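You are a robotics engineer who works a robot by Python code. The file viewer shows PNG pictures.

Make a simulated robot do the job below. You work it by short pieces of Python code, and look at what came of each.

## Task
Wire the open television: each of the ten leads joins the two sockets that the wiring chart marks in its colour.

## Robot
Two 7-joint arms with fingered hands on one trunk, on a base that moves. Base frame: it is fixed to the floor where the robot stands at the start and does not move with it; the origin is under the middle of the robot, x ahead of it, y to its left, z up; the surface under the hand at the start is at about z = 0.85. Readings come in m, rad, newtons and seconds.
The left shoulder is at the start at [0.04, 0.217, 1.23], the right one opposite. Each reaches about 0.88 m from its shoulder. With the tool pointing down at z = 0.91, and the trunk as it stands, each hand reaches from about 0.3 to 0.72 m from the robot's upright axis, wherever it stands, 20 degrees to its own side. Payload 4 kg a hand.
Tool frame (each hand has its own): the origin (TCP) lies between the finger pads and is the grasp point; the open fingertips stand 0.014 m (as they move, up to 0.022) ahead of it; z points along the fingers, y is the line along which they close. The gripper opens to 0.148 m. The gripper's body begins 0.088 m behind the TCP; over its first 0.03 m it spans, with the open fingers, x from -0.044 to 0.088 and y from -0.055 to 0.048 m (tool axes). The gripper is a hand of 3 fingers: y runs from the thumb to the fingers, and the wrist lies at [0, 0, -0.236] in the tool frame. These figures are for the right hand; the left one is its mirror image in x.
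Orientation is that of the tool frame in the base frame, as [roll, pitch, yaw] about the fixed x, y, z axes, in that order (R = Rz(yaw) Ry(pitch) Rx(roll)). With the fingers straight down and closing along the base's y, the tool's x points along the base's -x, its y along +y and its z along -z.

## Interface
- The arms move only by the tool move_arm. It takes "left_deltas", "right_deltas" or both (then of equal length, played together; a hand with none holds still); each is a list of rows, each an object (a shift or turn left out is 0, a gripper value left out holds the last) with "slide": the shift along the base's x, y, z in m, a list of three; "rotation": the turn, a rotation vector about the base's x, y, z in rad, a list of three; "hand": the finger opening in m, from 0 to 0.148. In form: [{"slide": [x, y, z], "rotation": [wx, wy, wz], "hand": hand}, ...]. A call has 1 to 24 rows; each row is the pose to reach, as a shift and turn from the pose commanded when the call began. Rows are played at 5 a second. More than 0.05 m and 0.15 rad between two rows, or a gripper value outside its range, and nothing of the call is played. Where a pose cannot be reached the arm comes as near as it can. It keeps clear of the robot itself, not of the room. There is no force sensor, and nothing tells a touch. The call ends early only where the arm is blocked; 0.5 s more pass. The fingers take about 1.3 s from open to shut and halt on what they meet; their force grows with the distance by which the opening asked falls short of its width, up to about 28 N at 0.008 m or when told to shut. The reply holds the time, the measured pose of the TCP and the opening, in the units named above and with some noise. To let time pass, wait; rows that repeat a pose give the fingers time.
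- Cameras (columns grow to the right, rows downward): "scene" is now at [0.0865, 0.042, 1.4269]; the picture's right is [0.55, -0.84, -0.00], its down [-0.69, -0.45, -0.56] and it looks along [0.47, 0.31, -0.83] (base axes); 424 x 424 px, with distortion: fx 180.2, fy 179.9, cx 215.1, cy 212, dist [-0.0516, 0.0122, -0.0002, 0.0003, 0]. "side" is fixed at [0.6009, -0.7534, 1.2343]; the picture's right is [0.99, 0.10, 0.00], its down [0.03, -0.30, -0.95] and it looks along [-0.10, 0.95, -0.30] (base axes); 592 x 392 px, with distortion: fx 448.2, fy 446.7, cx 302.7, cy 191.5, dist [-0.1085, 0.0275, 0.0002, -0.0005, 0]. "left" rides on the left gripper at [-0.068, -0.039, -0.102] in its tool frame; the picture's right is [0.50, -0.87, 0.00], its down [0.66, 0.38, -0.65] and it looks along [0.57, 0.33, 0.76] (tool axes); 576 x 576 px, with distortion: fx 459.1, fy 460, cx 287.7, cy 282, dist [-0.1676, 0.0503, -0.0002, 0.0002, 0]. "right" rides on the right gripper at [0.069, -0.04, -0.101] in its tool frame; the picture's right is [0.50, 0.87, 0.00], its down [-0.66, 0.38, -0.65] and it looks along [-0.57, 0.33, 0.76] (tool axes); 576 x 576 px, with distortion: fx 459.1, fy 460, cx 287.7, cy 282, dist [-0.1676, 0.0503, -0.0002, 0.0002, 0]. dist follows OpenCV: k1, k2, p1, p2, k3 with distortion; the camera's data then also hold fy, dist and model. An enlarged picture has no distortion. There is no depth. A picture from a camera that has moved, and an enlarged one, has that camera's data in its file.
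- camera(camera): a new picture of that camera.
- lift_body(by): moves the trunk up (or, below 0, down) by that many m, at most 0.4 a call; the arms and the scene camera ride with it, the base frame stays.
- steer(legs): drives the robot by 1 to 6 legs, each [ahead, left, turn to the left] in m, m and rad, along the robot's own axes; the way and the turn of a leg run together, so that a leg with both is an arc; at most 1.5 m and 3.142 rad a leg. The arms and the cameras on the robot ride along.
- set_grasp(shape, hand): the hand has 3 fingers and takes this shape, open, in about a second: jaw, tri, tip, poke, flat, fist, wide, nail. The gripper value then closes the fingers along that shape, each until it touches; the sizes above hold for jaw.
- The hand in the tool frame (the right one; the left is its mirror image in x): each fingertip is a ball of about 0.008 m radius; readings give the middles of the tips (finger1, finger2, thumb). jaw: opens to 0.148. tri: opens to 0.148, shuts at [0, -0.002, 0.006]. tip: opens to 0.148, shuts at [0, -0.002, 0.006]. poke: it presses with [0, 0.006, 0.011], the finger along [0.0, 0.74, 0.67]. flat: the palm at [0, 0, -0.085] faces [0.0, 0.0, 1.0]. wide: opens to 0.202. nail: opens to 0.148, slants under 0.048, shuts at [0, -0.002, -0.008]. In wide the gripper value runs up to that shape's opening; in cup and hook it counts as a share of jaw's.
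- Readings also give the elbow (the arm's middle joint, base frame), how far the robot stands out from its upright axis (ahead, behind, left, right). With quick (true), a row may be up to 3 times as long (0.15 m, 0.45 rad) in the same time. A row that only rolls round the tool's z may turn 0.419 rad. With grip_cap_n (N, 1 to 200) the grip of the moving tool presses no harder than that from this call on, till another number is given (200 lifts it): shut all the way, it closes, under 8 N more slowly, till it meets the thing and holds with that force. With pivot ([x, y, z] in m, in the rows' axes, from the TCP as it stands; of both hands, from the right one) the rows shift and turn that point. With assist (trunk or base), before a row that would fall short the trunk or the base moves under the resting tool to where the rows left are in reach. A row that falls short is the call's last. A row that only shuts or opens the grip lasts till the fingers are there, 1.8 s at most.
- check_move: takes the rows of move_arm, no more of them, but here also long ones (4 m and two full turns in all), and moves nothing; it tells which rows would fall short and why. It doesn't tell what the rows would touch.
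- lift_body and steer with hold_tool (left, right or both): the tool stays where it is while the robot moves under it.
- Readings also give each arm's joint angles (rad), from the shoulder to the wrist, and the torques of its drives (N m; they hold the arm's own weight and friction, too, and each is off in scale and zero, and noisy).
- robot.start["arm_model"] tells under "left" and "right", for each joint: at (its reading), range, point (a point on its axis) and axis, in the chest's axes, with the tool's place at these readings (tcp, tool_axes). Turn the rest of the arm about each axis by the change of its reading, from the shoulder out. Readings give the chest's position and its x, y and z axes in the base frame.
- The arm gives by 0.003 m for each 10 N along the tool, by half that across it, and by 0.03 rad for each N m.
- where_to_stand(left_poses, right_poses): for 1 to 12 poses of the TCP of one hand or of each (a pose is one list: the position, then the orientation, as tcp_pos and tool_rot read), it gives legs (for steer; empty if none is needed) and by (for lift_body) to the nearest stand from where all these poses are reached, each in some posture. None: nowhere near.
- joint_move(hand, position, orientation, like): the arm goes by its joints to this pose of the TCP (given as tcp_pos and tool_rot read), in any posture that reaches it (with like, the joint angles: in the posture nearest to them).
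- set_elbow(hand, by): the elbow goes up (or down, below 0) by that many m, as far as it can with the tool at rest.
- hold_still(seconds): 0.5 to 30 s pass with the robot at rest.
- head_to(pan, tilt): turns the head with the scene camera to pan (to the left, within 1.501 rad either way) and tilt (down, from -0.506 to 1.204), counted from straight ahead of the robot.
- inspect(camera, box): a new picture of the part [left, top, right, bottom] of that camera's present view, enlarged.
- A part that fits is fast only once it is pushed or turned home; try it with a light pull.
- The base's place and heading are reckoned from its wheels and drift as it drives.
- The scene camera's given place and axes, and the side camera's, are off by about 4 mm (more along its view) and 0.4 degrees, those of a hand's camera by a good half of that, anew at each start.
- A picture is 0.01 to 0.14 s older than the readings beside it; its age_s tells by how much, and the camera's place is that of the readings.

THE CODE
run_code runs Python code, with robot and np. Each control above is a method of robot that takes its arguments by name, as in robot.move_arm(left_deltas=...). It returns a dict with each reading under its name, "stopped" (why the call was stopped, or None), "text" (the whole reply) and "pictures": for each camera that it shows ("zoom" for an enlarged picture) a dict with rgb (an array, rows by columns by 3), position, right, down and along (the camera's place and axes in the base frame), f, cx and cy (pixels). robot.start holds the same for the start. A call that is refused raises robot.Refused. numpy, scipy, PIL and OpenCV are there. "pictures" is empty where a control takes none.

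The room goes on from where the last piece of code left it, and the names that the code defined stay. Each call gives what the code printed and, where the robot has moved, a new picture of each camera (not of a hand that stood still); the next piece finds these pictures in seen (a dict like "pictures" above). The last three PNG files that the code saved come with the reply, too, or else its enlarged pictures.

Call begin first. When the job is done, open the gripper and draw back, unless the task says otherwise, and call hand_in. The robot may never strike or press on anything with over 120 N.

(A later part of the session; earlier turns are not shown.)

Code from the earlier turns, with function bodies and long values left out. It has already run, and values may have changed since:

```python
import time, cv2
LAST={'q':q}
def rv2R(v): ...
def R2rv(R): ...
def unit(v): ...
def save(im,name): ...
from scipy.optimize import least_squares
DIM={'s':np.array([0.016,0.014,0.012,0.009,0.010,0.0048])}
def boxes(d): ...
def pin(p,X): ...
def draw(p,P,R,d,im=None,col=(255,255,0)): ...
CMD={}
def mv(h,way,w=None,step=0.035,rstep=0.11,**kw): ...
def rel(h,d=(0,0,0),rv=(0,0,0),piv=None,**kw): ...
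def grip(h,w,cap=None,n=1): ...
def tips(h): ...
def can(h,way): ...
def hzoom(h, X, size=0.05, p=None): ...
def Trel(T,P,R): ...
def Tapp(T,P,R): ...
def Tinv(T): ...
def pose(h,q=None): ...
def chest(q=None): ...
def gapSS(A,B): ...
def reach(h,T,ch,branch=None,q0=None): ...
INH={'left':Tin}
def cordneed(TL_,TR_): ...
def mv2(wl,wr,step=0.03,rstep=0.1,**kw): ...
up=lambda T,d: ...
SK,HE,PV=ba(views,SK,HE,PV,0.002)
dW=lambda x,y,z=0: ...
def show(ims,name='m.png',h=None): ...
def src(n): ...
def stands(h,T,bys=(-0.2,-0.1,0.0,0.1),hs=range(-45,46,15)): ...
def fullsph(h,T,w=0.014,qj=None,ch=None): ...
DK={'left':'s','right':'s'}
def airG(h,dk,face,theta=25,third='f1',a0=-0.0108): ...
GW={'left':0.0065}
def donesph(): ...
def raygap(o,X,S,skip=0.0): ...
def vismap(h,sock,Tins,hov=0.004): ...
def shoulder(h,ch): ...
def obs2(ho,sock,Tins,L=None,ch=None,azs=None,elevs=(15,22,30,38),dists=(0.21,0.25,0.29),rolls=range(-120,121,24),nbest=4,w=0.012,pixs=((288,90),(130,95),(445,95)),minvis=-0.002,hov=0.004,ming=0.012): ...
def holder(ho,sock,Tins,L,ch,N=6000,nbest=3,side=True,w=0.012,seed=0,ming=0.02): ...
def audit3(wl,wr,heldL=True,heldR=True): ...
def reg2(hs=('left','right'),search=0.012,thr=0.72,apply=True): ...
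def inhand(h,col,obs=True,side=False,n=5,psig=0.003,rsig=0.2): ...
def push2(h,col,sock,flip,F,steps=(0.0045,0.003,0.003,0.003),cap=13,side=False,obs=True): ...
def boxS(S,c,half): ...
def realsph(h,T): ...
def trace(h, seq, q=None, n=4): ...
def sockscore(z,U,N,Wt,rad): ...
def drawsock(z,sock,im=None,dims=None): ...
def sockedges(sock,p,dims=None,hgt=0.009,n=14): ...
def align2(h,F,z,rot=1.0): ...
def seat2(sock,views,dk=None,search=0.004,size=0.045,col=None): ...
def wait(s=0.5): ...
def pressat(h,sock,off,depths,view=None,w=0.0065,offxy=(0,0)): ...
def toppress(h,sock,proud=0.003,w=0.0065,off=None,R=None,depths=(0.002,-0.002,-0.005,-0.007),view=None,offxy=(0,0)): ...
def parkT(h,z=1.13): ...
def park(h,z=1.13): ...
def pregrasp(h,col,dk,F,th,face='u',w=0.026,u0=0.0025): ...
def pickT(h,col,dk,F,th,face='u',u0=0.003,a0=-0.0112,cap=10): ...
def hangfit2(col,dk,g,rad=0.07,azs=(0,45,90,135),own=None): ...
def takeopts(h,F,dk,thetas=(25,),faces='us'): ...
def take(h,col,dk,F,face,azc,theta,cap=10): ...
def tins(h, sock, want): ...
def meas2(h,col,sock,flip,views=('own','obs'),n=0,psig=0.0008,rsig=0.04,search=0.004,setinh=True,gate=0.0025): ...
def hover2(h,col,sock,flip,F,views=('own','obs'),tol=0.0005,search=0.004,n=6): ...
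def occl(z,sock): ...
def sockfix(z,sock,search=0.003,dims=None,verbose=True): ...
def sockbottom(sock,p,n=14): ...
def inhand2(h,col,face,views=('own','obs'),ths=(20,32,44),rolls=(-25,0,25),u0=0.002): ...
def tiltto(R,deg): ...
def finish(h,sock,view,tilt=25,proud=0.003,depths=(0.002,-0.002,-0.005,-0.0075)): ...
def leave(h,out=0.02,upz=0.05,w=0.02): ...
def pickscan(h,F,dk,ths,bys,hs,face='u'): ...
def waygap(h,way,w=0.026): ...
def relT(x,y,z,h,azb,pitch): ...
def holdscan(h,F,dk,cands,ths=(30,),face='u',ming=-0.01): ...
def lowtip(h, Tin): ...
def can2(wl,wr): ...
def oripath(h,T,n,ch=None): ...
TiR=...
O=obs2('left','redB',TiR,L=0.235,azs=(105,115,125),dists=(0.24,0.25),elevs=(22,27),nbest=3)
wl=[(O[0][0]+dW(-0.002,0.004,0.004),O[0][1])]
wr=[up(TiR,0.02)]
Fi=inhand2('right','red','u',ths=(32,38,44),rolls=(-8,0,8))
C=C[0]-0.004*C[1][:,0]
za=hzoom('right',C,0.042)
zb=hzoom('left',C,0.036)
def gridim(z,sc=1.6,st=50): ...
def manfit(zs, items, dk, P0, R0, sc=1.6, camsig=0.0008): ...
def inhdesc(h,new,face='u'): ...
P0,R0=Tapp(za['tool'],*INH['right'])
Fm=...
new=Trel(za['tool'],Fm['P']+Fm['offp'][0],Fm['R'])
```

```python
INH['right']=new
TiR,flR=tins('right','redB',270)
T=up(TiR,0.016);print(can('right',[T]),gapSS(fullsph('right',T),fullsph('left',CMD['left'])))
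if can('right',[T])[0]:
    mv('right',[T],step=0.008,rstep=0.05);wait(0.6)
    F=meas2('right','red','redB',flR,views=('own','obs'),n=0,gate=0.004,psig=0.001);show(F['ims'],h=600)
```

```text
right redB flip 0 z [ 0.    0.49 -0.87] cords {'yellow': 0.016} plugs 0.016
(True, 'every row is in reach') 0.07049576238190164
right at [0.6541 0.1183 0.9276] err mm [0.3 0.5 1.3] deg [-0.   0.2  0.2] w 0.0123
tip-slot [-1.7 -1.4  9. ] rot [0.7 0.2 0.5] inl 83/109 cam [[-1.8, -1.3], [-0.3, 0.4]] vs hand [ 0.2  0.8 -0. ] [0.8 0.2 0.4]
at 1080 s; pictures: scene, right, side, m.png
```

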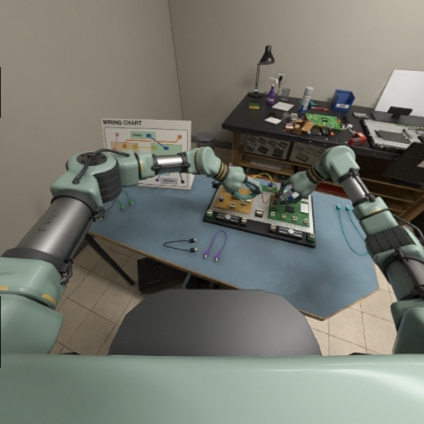

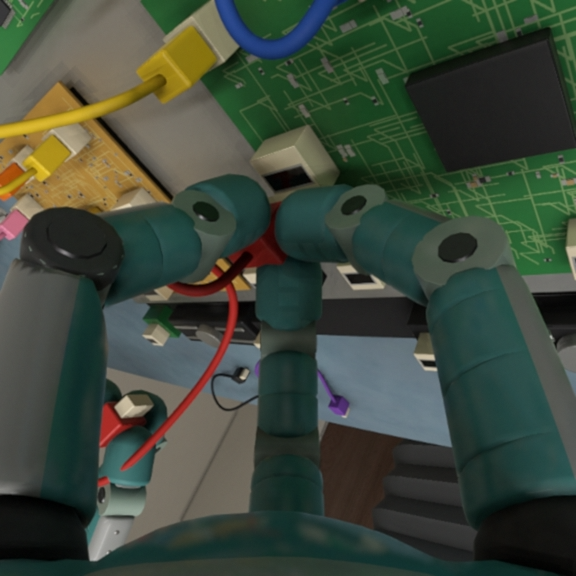

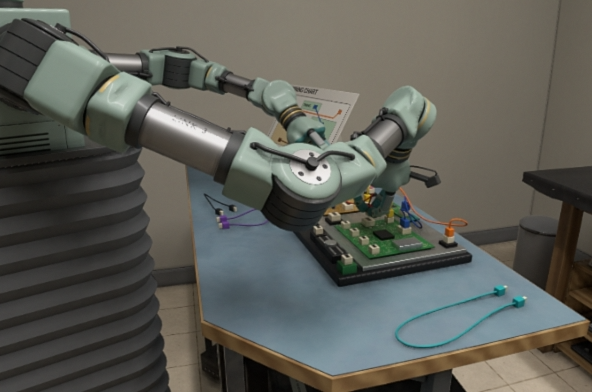

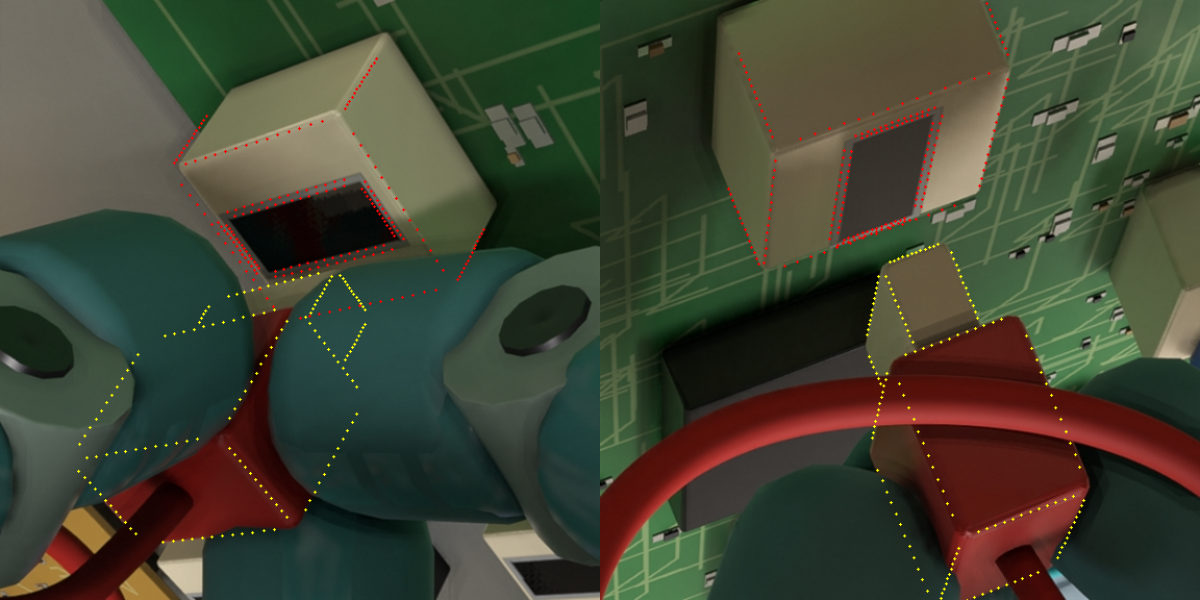

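```python
F=hover2('right','red','redB',flR,F);print(F['ok']);show(F['ims'],h=600)
```

```text
tip-slot [-0.8 -0.   5.2] rot [0.6 0.2 0.4] inl 96/114 cam [[-2.0, -0.9], [-0.3, 0.4]] vs hand [ 0.3 -0.6  0.4] [-0.1 -0.2 -0.1]
tip-slot [-0.3 -0.2  1. ] rot [0.5 0.1 0.4] inl 100/119 cam [[-1.7, 1.1], [-0.3, 0.5]] vs hand [-0.  -0.2  0.2] [-0.3 -0.   0.1]
True
at 1082 s; pictures: scene, right, side, m.png
```

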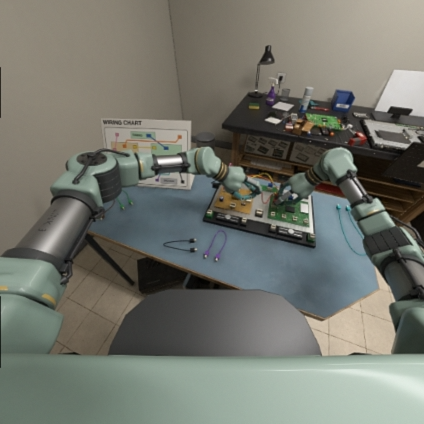

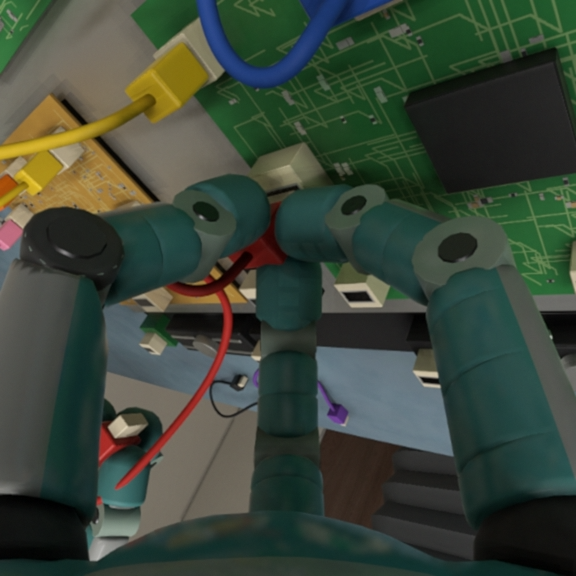

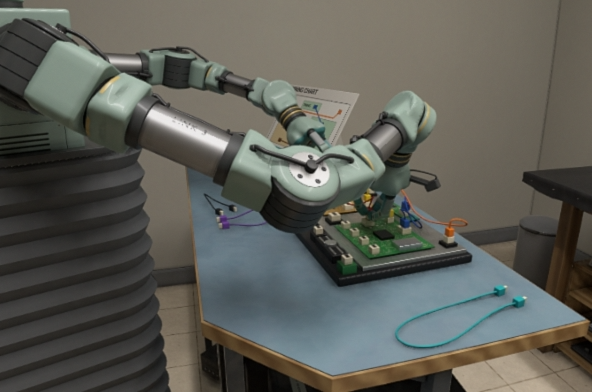

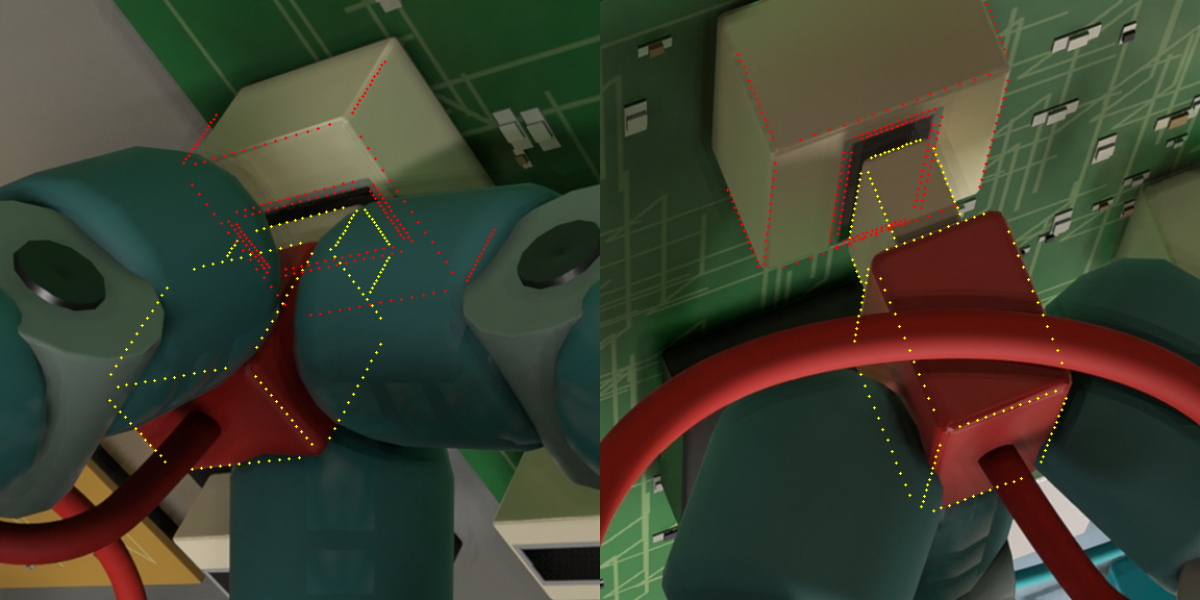

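```python
F=meas2('right','red','redB',flR,views=('own','obs'),search=0.0025);show(F['ims'],h=700)
```

```text
tip-slot [-0.2 -0.2  1. ] rot [0.5 0.  0.5] inl 100/121 cam [[-1.7, 1.1], [-0.3, 0.5]] vs hand [-0.  0.  0.] [ 0.1 -0.1  0.1]
at 1082 s; pictures: m.png
```

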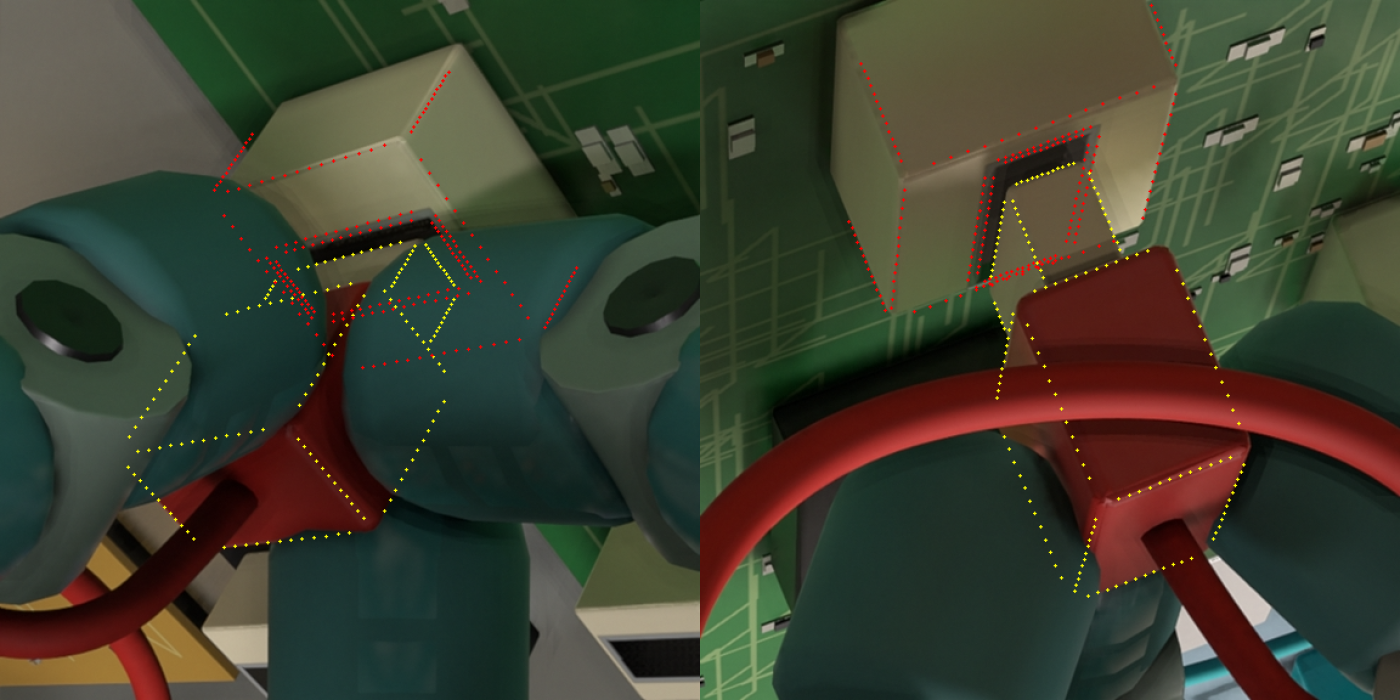

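```python
ims=push2('right','red','redB',flR,F,steps=(F['e'][2]+0.003,0.004,0.004,0.003),cap=11);show(ims,h=480)
```

```text
depth by tool 1.1 lag 1.2 lat [-0.7 -0.2] [3.7 1.9 2.9]
depth by tool 3.6 lag 2.1 lat [ 0.3 -2.1] [3.3 2.1 2.6]
depth by tool 7.0 lag 2.1 lat [ 0.5 -1.2] [2.8 2.3 1.7]
depth by tool 11.0 lag 0.8 lat [ 0.8 -2.2] [4.4 1.8 3.2]
at 1088 s; pictures: scene, right, side, m.png
```

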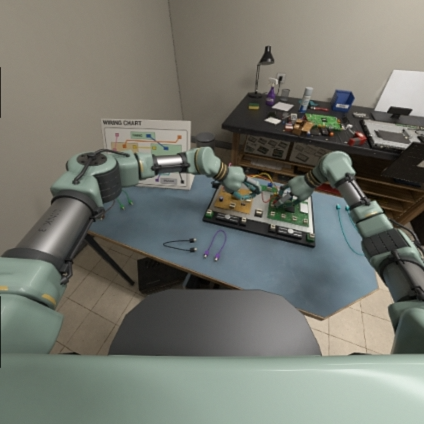

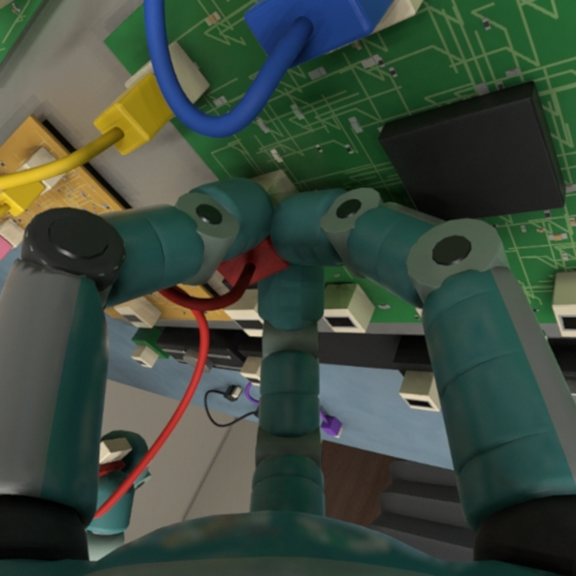

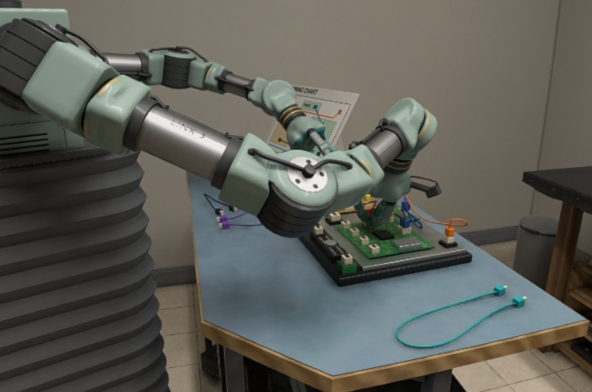

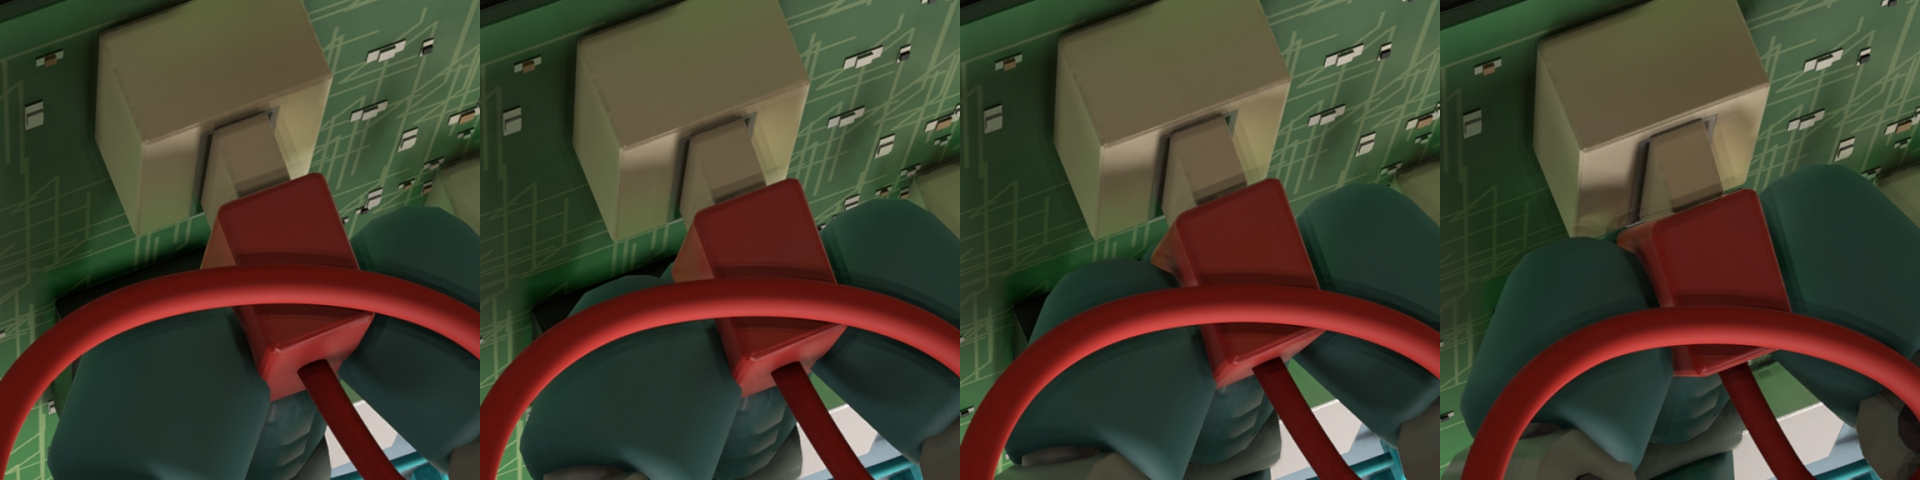

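```python
grip('right',GW['right'],cap=8)
rel('right',(0,0,0.008),step=0.003,verbose=False);rel('right',(0,0,0.016),step=0.008,verbose=False);wait(0.6)
C=Tapp(pose('right'),*INH['right']);C=C[0]-0.006*C[1][:,0]
za=hzoom('right',C,0.046);zb=hzoom('left',C,0.04)
save(gridim(za),'a.png');save(gridim(zb),'b.png');print(tips('right')*1000,LAST['q']['right_width'])
```

```text
[[  4.1   2.4   2.6]
 [-10.1   8.    4.2]
 [ -0.2 -12.8   5.6]] 0.0104
at 1091 s; pictures: scene, right, side, a.png, b.png
```

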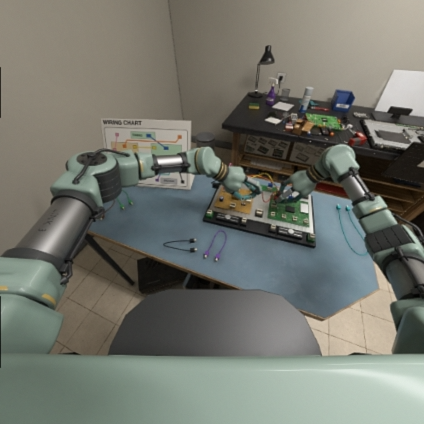

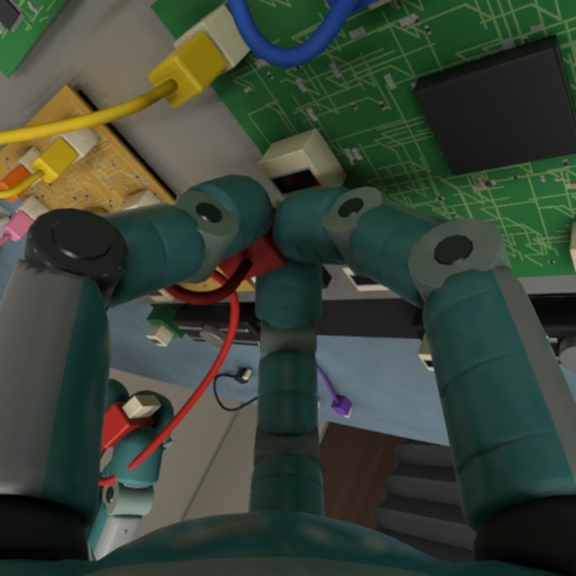

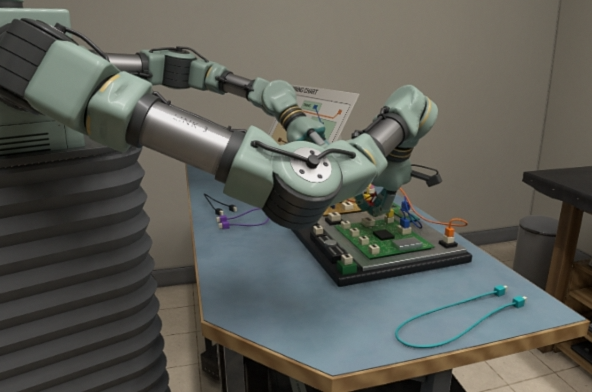

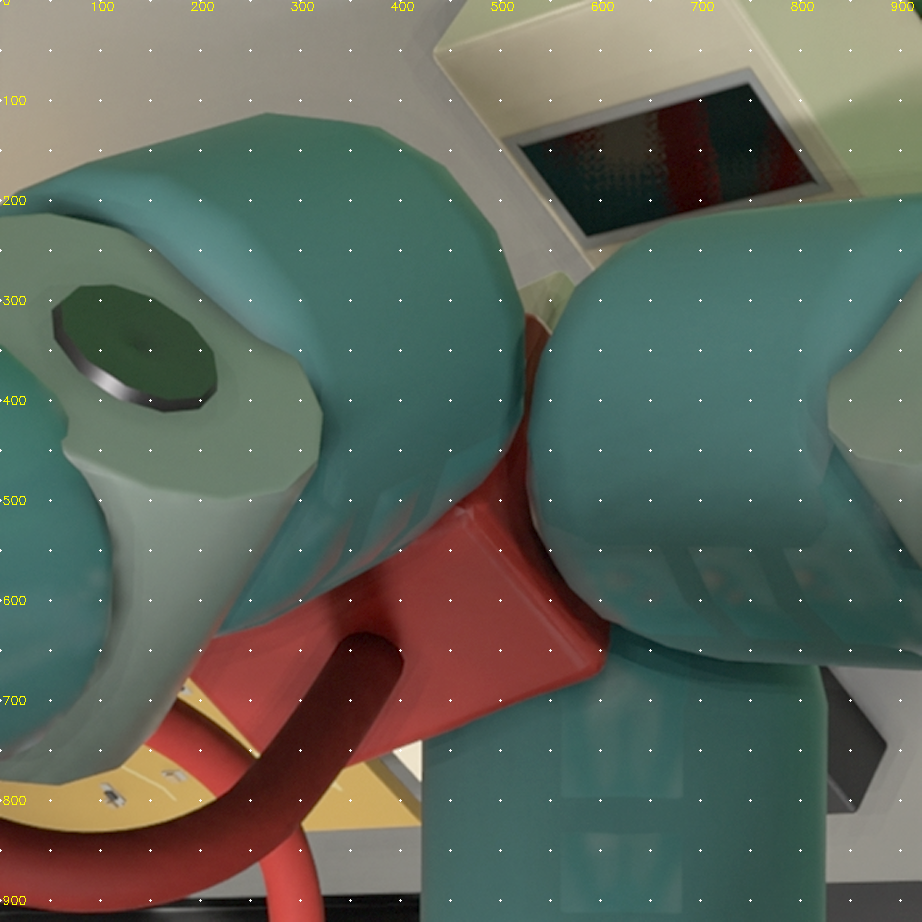

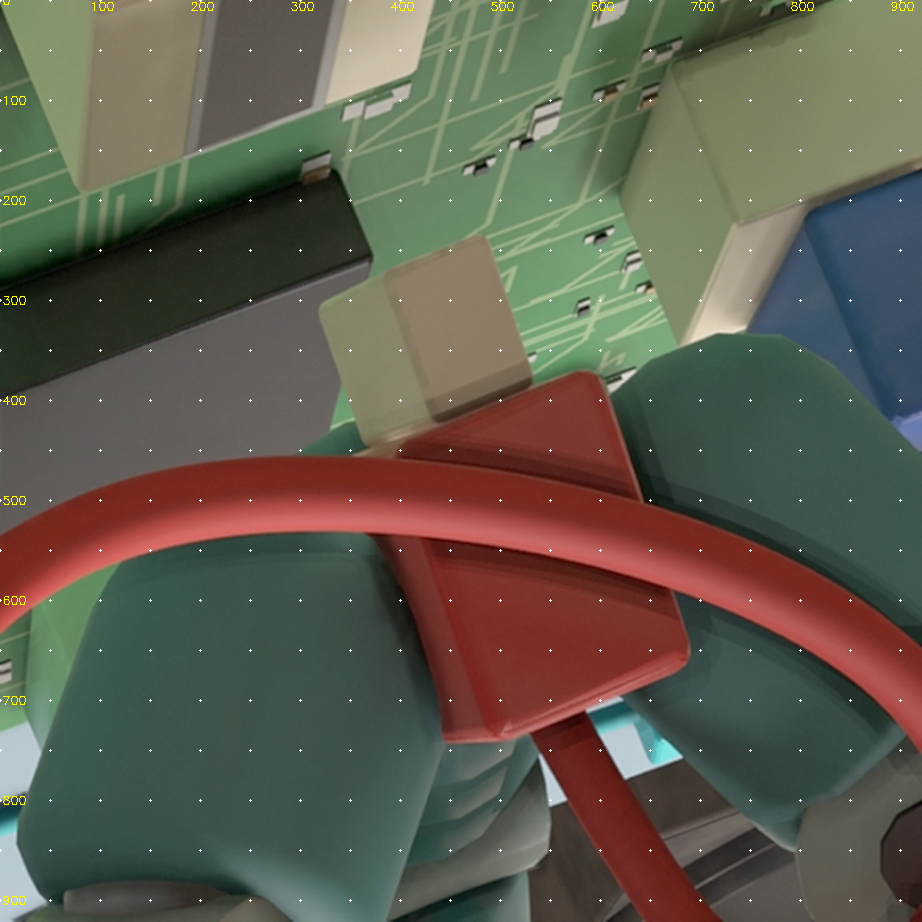

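```python
P0,R0=Tapp(za['tool'],*INH['right'])
Fm=manfit([za,zb],[[('b-+-',(463,508)),('b-++',(597,675)),('b-*+',(360,760)),('b-*+',(500,709)),('b--*',(190,680)),('b--*',(257,752)),('t++-',(562,271)),('b++-',(533,315))],
 [('t+-+',(383,273)),('t+--',(485,234)),('t+++',(318,307)),('b+--',(597,370)),('b--+',(505,735)),('b---',(690,655)),('b+-*',(450,428)),('t-++',(365,443))]],'l',P0,R0)
new=Trel(za['tool'],Fm['P']+Fm['offp'][0],Fm['R']);inhdesc('right',new);show(Fm['ims'],h=600);print(lowtip('right',new))
```

```text
res mm [[0.1, -0.1], [0.0, 0.0], [-0.1], [-0.1], [0.1], [-0.0], [0.0, 0.1], [-0.2, -0.2], [0.1, 0.1], [0.1, -0.1], [-0.1, 0.0], [-0.1, -0.2], [-0.2, 0.1], [0.2, 0.0], [-0.1], [0.0, 0.2]] off [[-1.8, 1.1, -1.4], [1.2, -1.2, -0.4]]
vs nominal30: dP(a,u,s) [-3.2  1.   0.1] dR [ -2.7  -1.3 -19.8] theta 10
[[ -9.8  16.5   0.7]
 [ -9.5   6.4  12.2]
 [ -9.2   5.3 -10.8]]
at 1091 s; pictures: m.png
```

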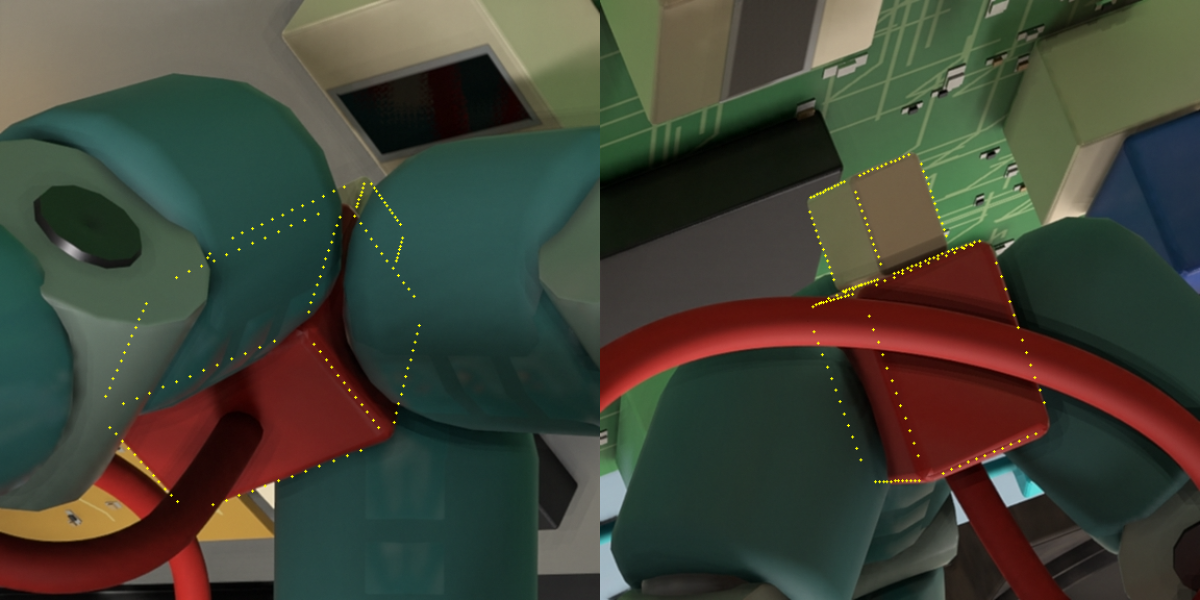

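```python
INH['right']=new
TiR,flR=tins('right','redB',270);print(reach('right',TiR,chest()),can('right',[up(TiR,0.025),up(TiR,-0.003)]))
stands('right',TiR,bys=(-0.15,-0.1),hs=(10,17,25,32))
O=obs2('left','redB',TiR,L=0.24,azs=(125,135,150,165),dists=(0.21,0.24),elevs=(15,20,25),nbest=6)
```

```text
right redB flip 0 z [ 0.04  0.18 -0.98] cords {'yellow': 0.014} plugs 0.014
(np.float64(0.8498155669448426), array([ 1.1295,  0.6057, -0.9785,  1.2759,  1.8544, -1.9599, -2.1522])) (True, 'every row is in reach')
  by -0.15 10(0.72,1.01) 17(0.88,1.20) 25(0.96,1.37) 32(0.97,1.51)
  by -0.1 10(0.78,1.11) 17(0.85,1.28) 25(0.92,1.45) 32(0.93,1.57)
315 candidates
sc -1.06 az 125 el 20 D 0.21 roll -24 vis 11.8 gap 0.035 cord 0.064 need 0.175 (288, 90) [ 0.618 -0.085  0.965] [ 1.5  0.1 -1.9  1.1 -0.7  0.5  1.4]
sc -1.01 az 125 el 25 D 0.21 roll -24 vis 11.1 gap 0.032 cord 0.063 need 0.174 (288, 90) [ 0.622 -0.09   0.971] [ 1.6  0.  -2.   1.  -0.8  0.6  1.5]
sc -1.00 az 125 el 20 D 0.21 roll -48 vis 11.8 gap 0.046 cord 0.041 need 0.187 (288, 90) [ 0.628 -0.074  0.955] [ 1.4  0.  -1.8  0.8 -0.6  0.8  1.4]
sc -0.99 az 135 el 20 D 0.21 roll -48 vis 10.9 gap 0.039 cord 0.056 need 0.186 (288, 90) [ 0.614 -0.078  0.955] [ 1.5  0.1 -2.   1.2 -0.5  0.4  1.8]
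sc -0.97 az 125 el 15 D 0.21 roll -24 vis 12.3 gap 0.038 cord 0.065 need 0.177 (288, 90) [ 0.615 -0.081  0.958] [ 1.4  0.1 -1.8  1.1 -0.7  0.5  1.3]
sc -0.95 az 125 el 25 D 0.21 roll -48 vis 11.1 gap 0.044 cord 0.040 need 0.185 (288, 90) [ 0.631 -0.078  0.961] [ 1.5 -0.  -1.9  0.8 -0.6  0.9  1.5]
at 1091 s; pictures: scene, side
```

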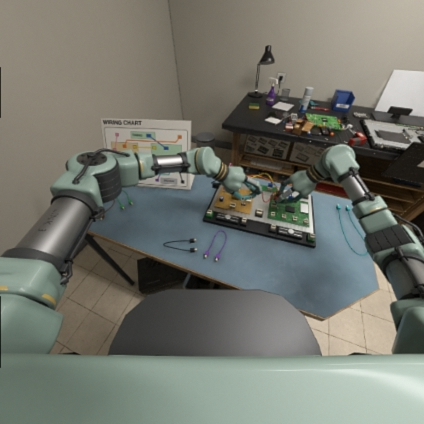

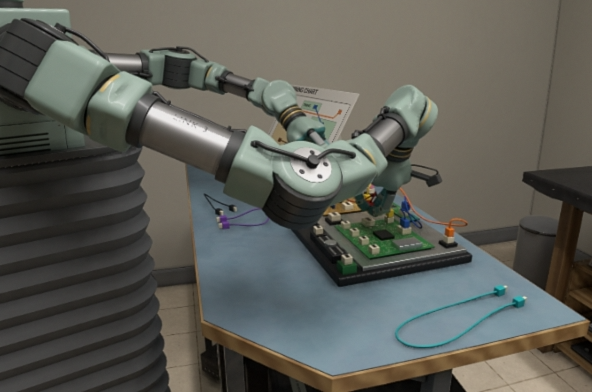

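```python
wl=[up(O[3],0.01),O[3]];wr=[up(TiR,0.024),up(TiR,0.016)]
ok=can2(wl,wr)[0];g=audit3(wl,wr);print(ok)
if ok and g>0.015:
    mv2(wl,wr,step=0.015,rstep=0.07);wait(0.7)
    F=meas2('right','red','redB',flR,views=('own','obs'),n=0,gate=0.004,psig=0.001);show(F['ims'],h=700)
```

```text
full gap 0.039 (start 0.065) min|j6| 0.37 cords 0.022 chart 0.193 [ 1.5  0.1 -2.   1.2 -0.5  0.4  1.8] [ 1.1  0.6 -0.9  1.3  1.9 -2.1 -2.1]
True
left at [0.5911 0.1866 0.9555] err mm [0.3 0.7 0.8] deg [-0.2  0.2 -0.2] w 0.0081
right at [0.6534 0.1194 0.9238] err mm [ 0.6  1.2 -2.1] deg [ 0.1  0.2 -0.1] w 0.0115
tip-slot [-3.  -0.2  6. ] rot [-0.2  0.3  2.4] inl 97/107 cam [[-2.6, 0.1], [-0.1, 1.8]] vs hand [-0.7  0.9 -1.3] [-0.2  0.3  2.5]
at 1097 s; pictures: scene, right, left, side, m.png
```

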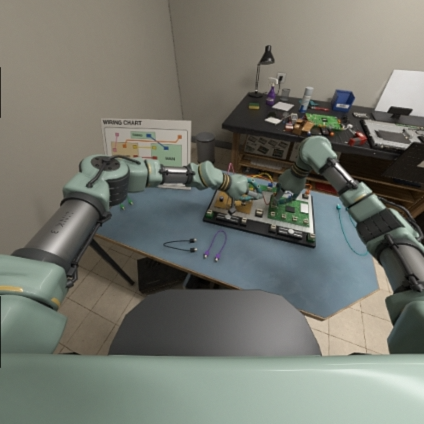

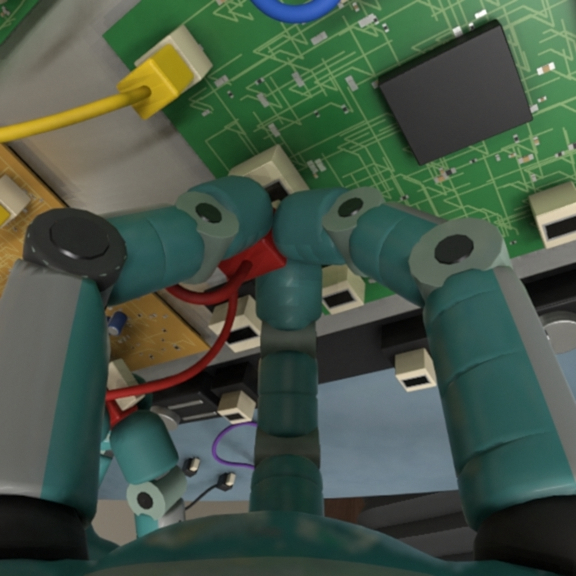

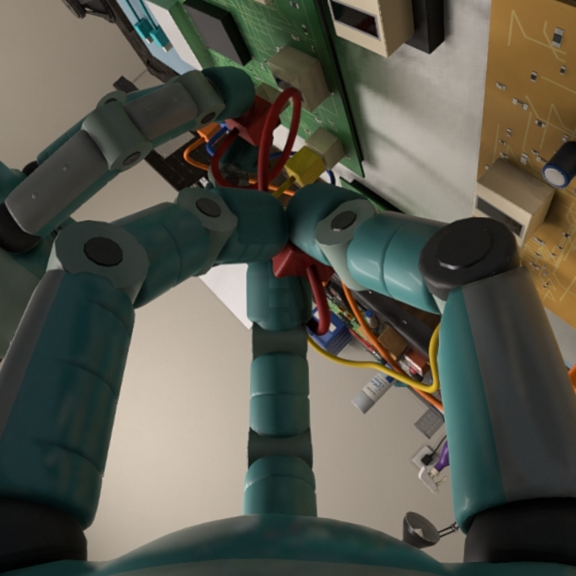

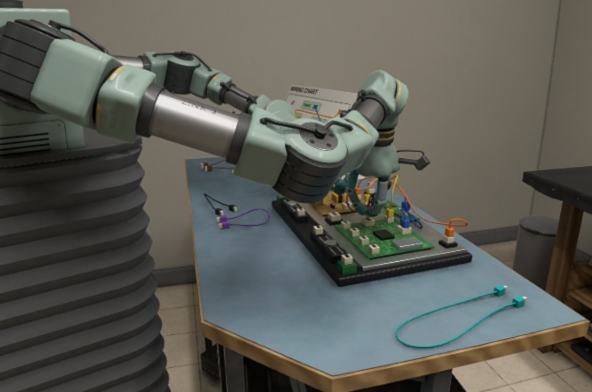

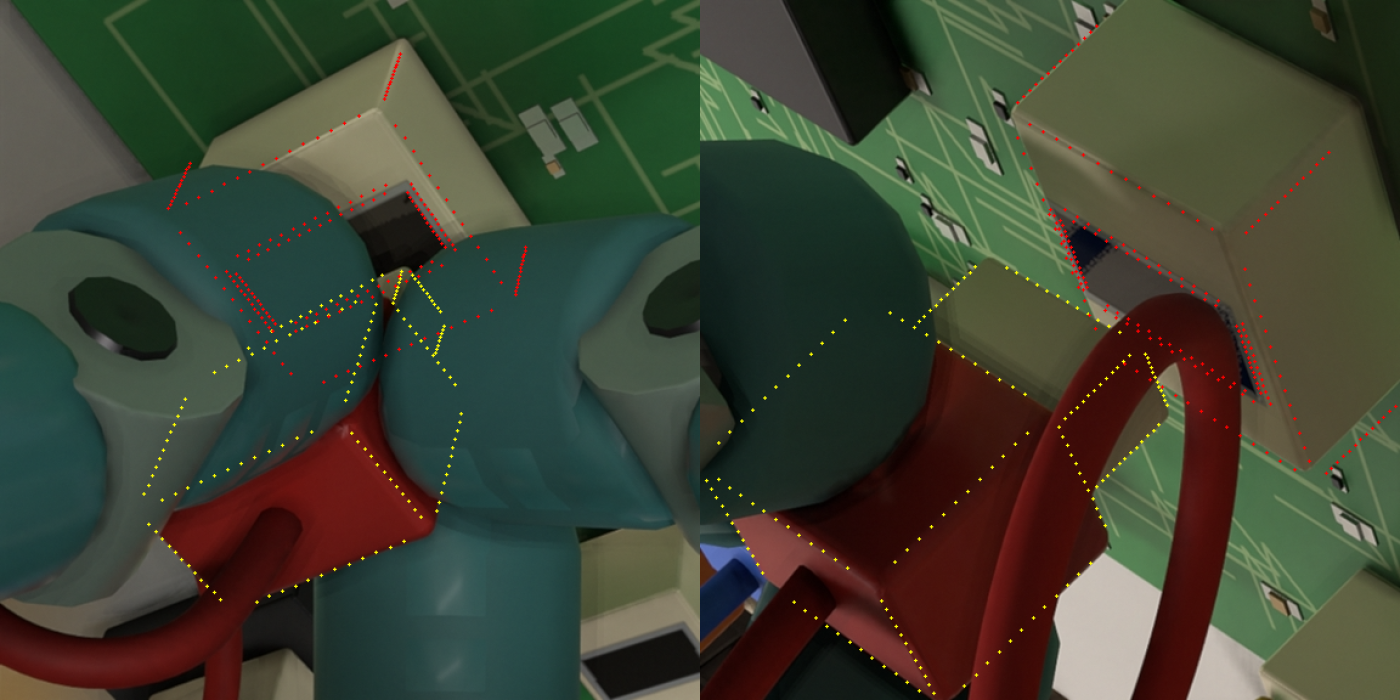

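```python
z=F['zs'][1];d=unit(z['position']-SK['redB'])
T=(CMD['left'][0]+0.02*d+[0,0,0.004],CMD['left'][1]);print(cordneed(T,TiR))
if can('left',[T])[0]:mv('left',[T],step=0.01);wait(0.6)
F=meas2('right','red','redB',flR,views=('own','obs'))
F=hover2('right','red','redB',flR,F);print(F['ok']);show(F['ims'],h=700)
```

```text
0.19942202457941252
left at [0.5728 0.1942 0.9655] err mm [-0.5  1.5 -0.4] deg [-0.2  0.1 -0.1] w 0.0081
tip-slot [-2.8 -0.2  6. ] rot [-0.4 -0.1  2. ] inl 98/121 cam [[-2.5, 0.1], [1.0, 0.7]] vs hand [ 0.1  0.  -0. ] [-0.2 -0.4 -0.4]
tip-slot [0.6 0.6 4.7] rot [-0.2 -0.1  0.9] inl 89/104 cam [[-1.9, -1.0], [0.7, 0.4]] vs hand [ 0.3 -0.3  0.3] [ 0.2 -0.2 -0.2]
tip-slot [0.5 4.9 2. ] rot [0.6 0.2 0.9] inl 71/85 cam [[1.9, -3.3], [0.7, 0.2]] vs hand [-0.9  0.3 -1.3] [0.9 0.3 0. ]
tip-slot [-0.6  1.   2.1] rot [ 1.6 -0.6 -1.6] inl 67/89 cam [[2.7, -2.6], [0.6, 0.2]] vs hand [-0.5  1.1 -1.2] [ 0.9 -0.9 -2.5]
tip-slot [0.9 0.9 1.9] rot [ 0.5 -0.3 -0.2] inl 70/86 cam [[2.7, -2.6], [0.5, 0.2]] vs hand [ 0.5 -0.5  0.9] [ 0.   0.2 -0.2]
tip-slot [-0.6 -0.9  1.4] rot [-0.  -0.2  2.4] inl 71/91 cam [[2.3, -2.8], [0.6, 0.2]] vs hand [ 0.1 -0.4 -0. ] [-0.4 -0.   2.5]
tip-slot [-0.8 -0.1  2.4] rot [ 0.5 -0.  -0.8] inl 63/80 cam [[2.7, -2.9], [0.6, 0.2]] vs hand [-0.2 -0.1 -0.1] [ 0.5 -0.1 -0.5]
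False
at 1106 s; pictures: scene, right, left, side, m.png
```

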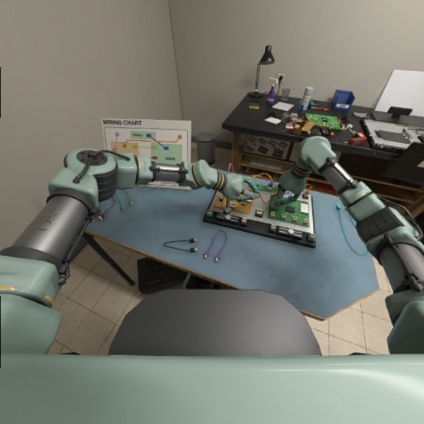

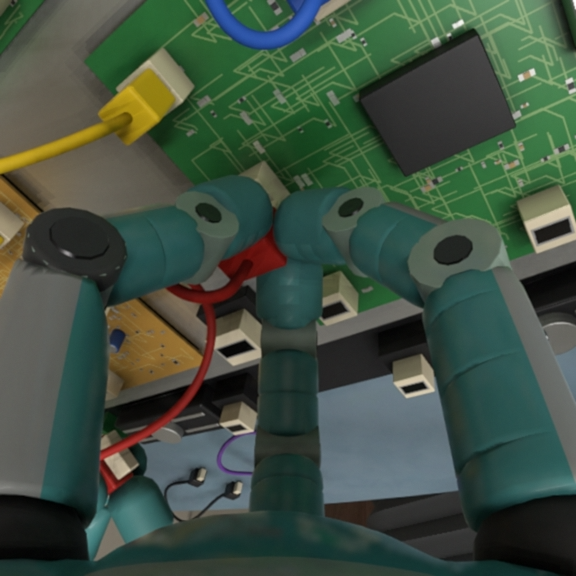

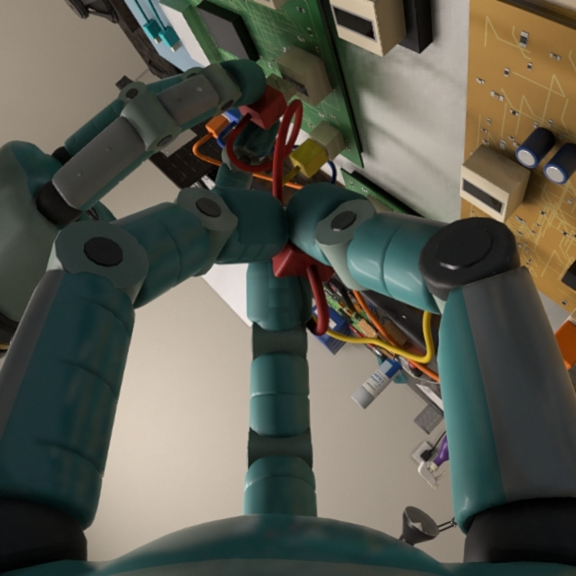

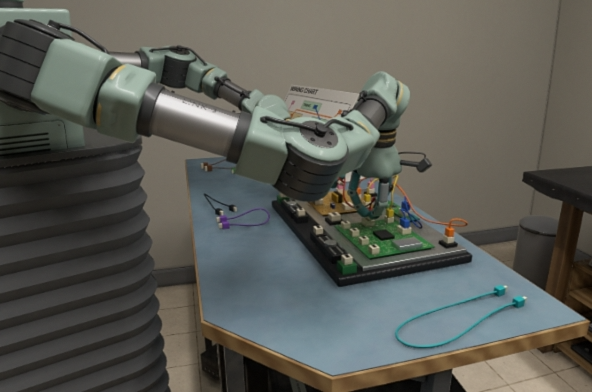

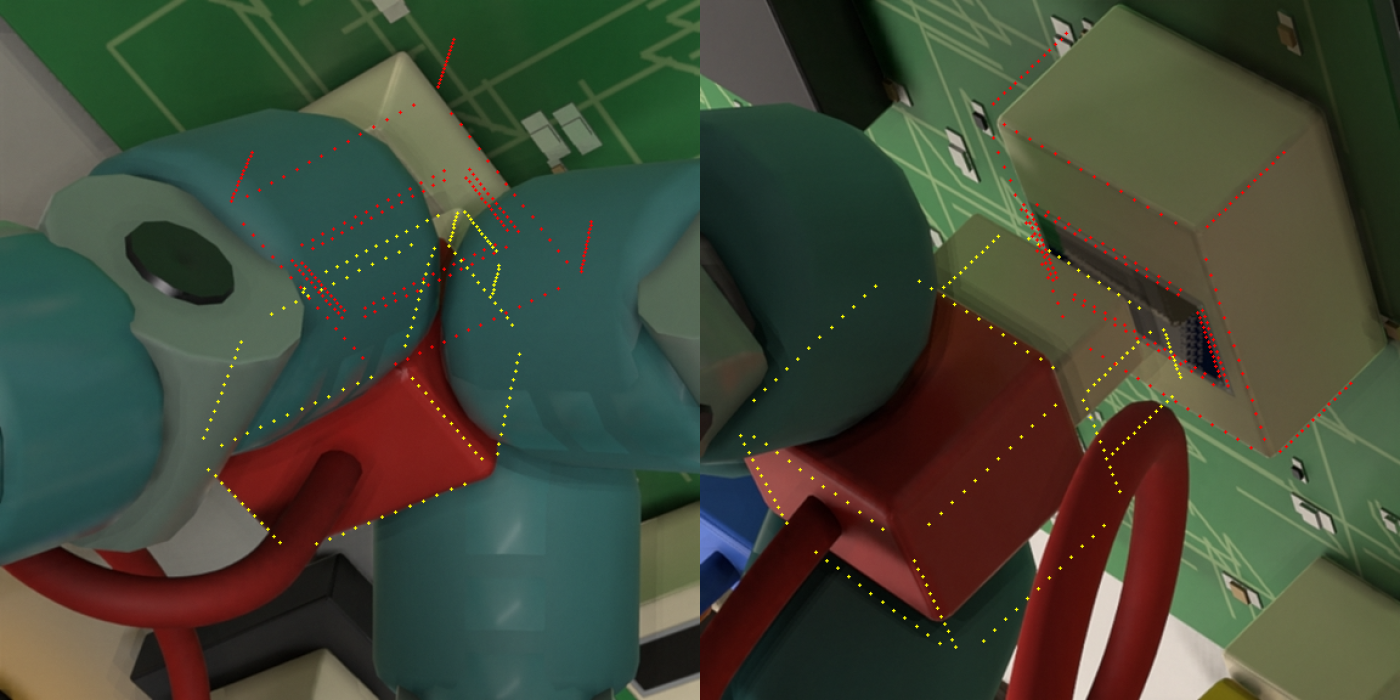

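```python
rel('right',(0,0,0.008),step=0.004,verbose=False);wait(0.5)
```

```text
# lib2
# lib1
# lib2
at 1107 s; pictures: scene, right, side
```

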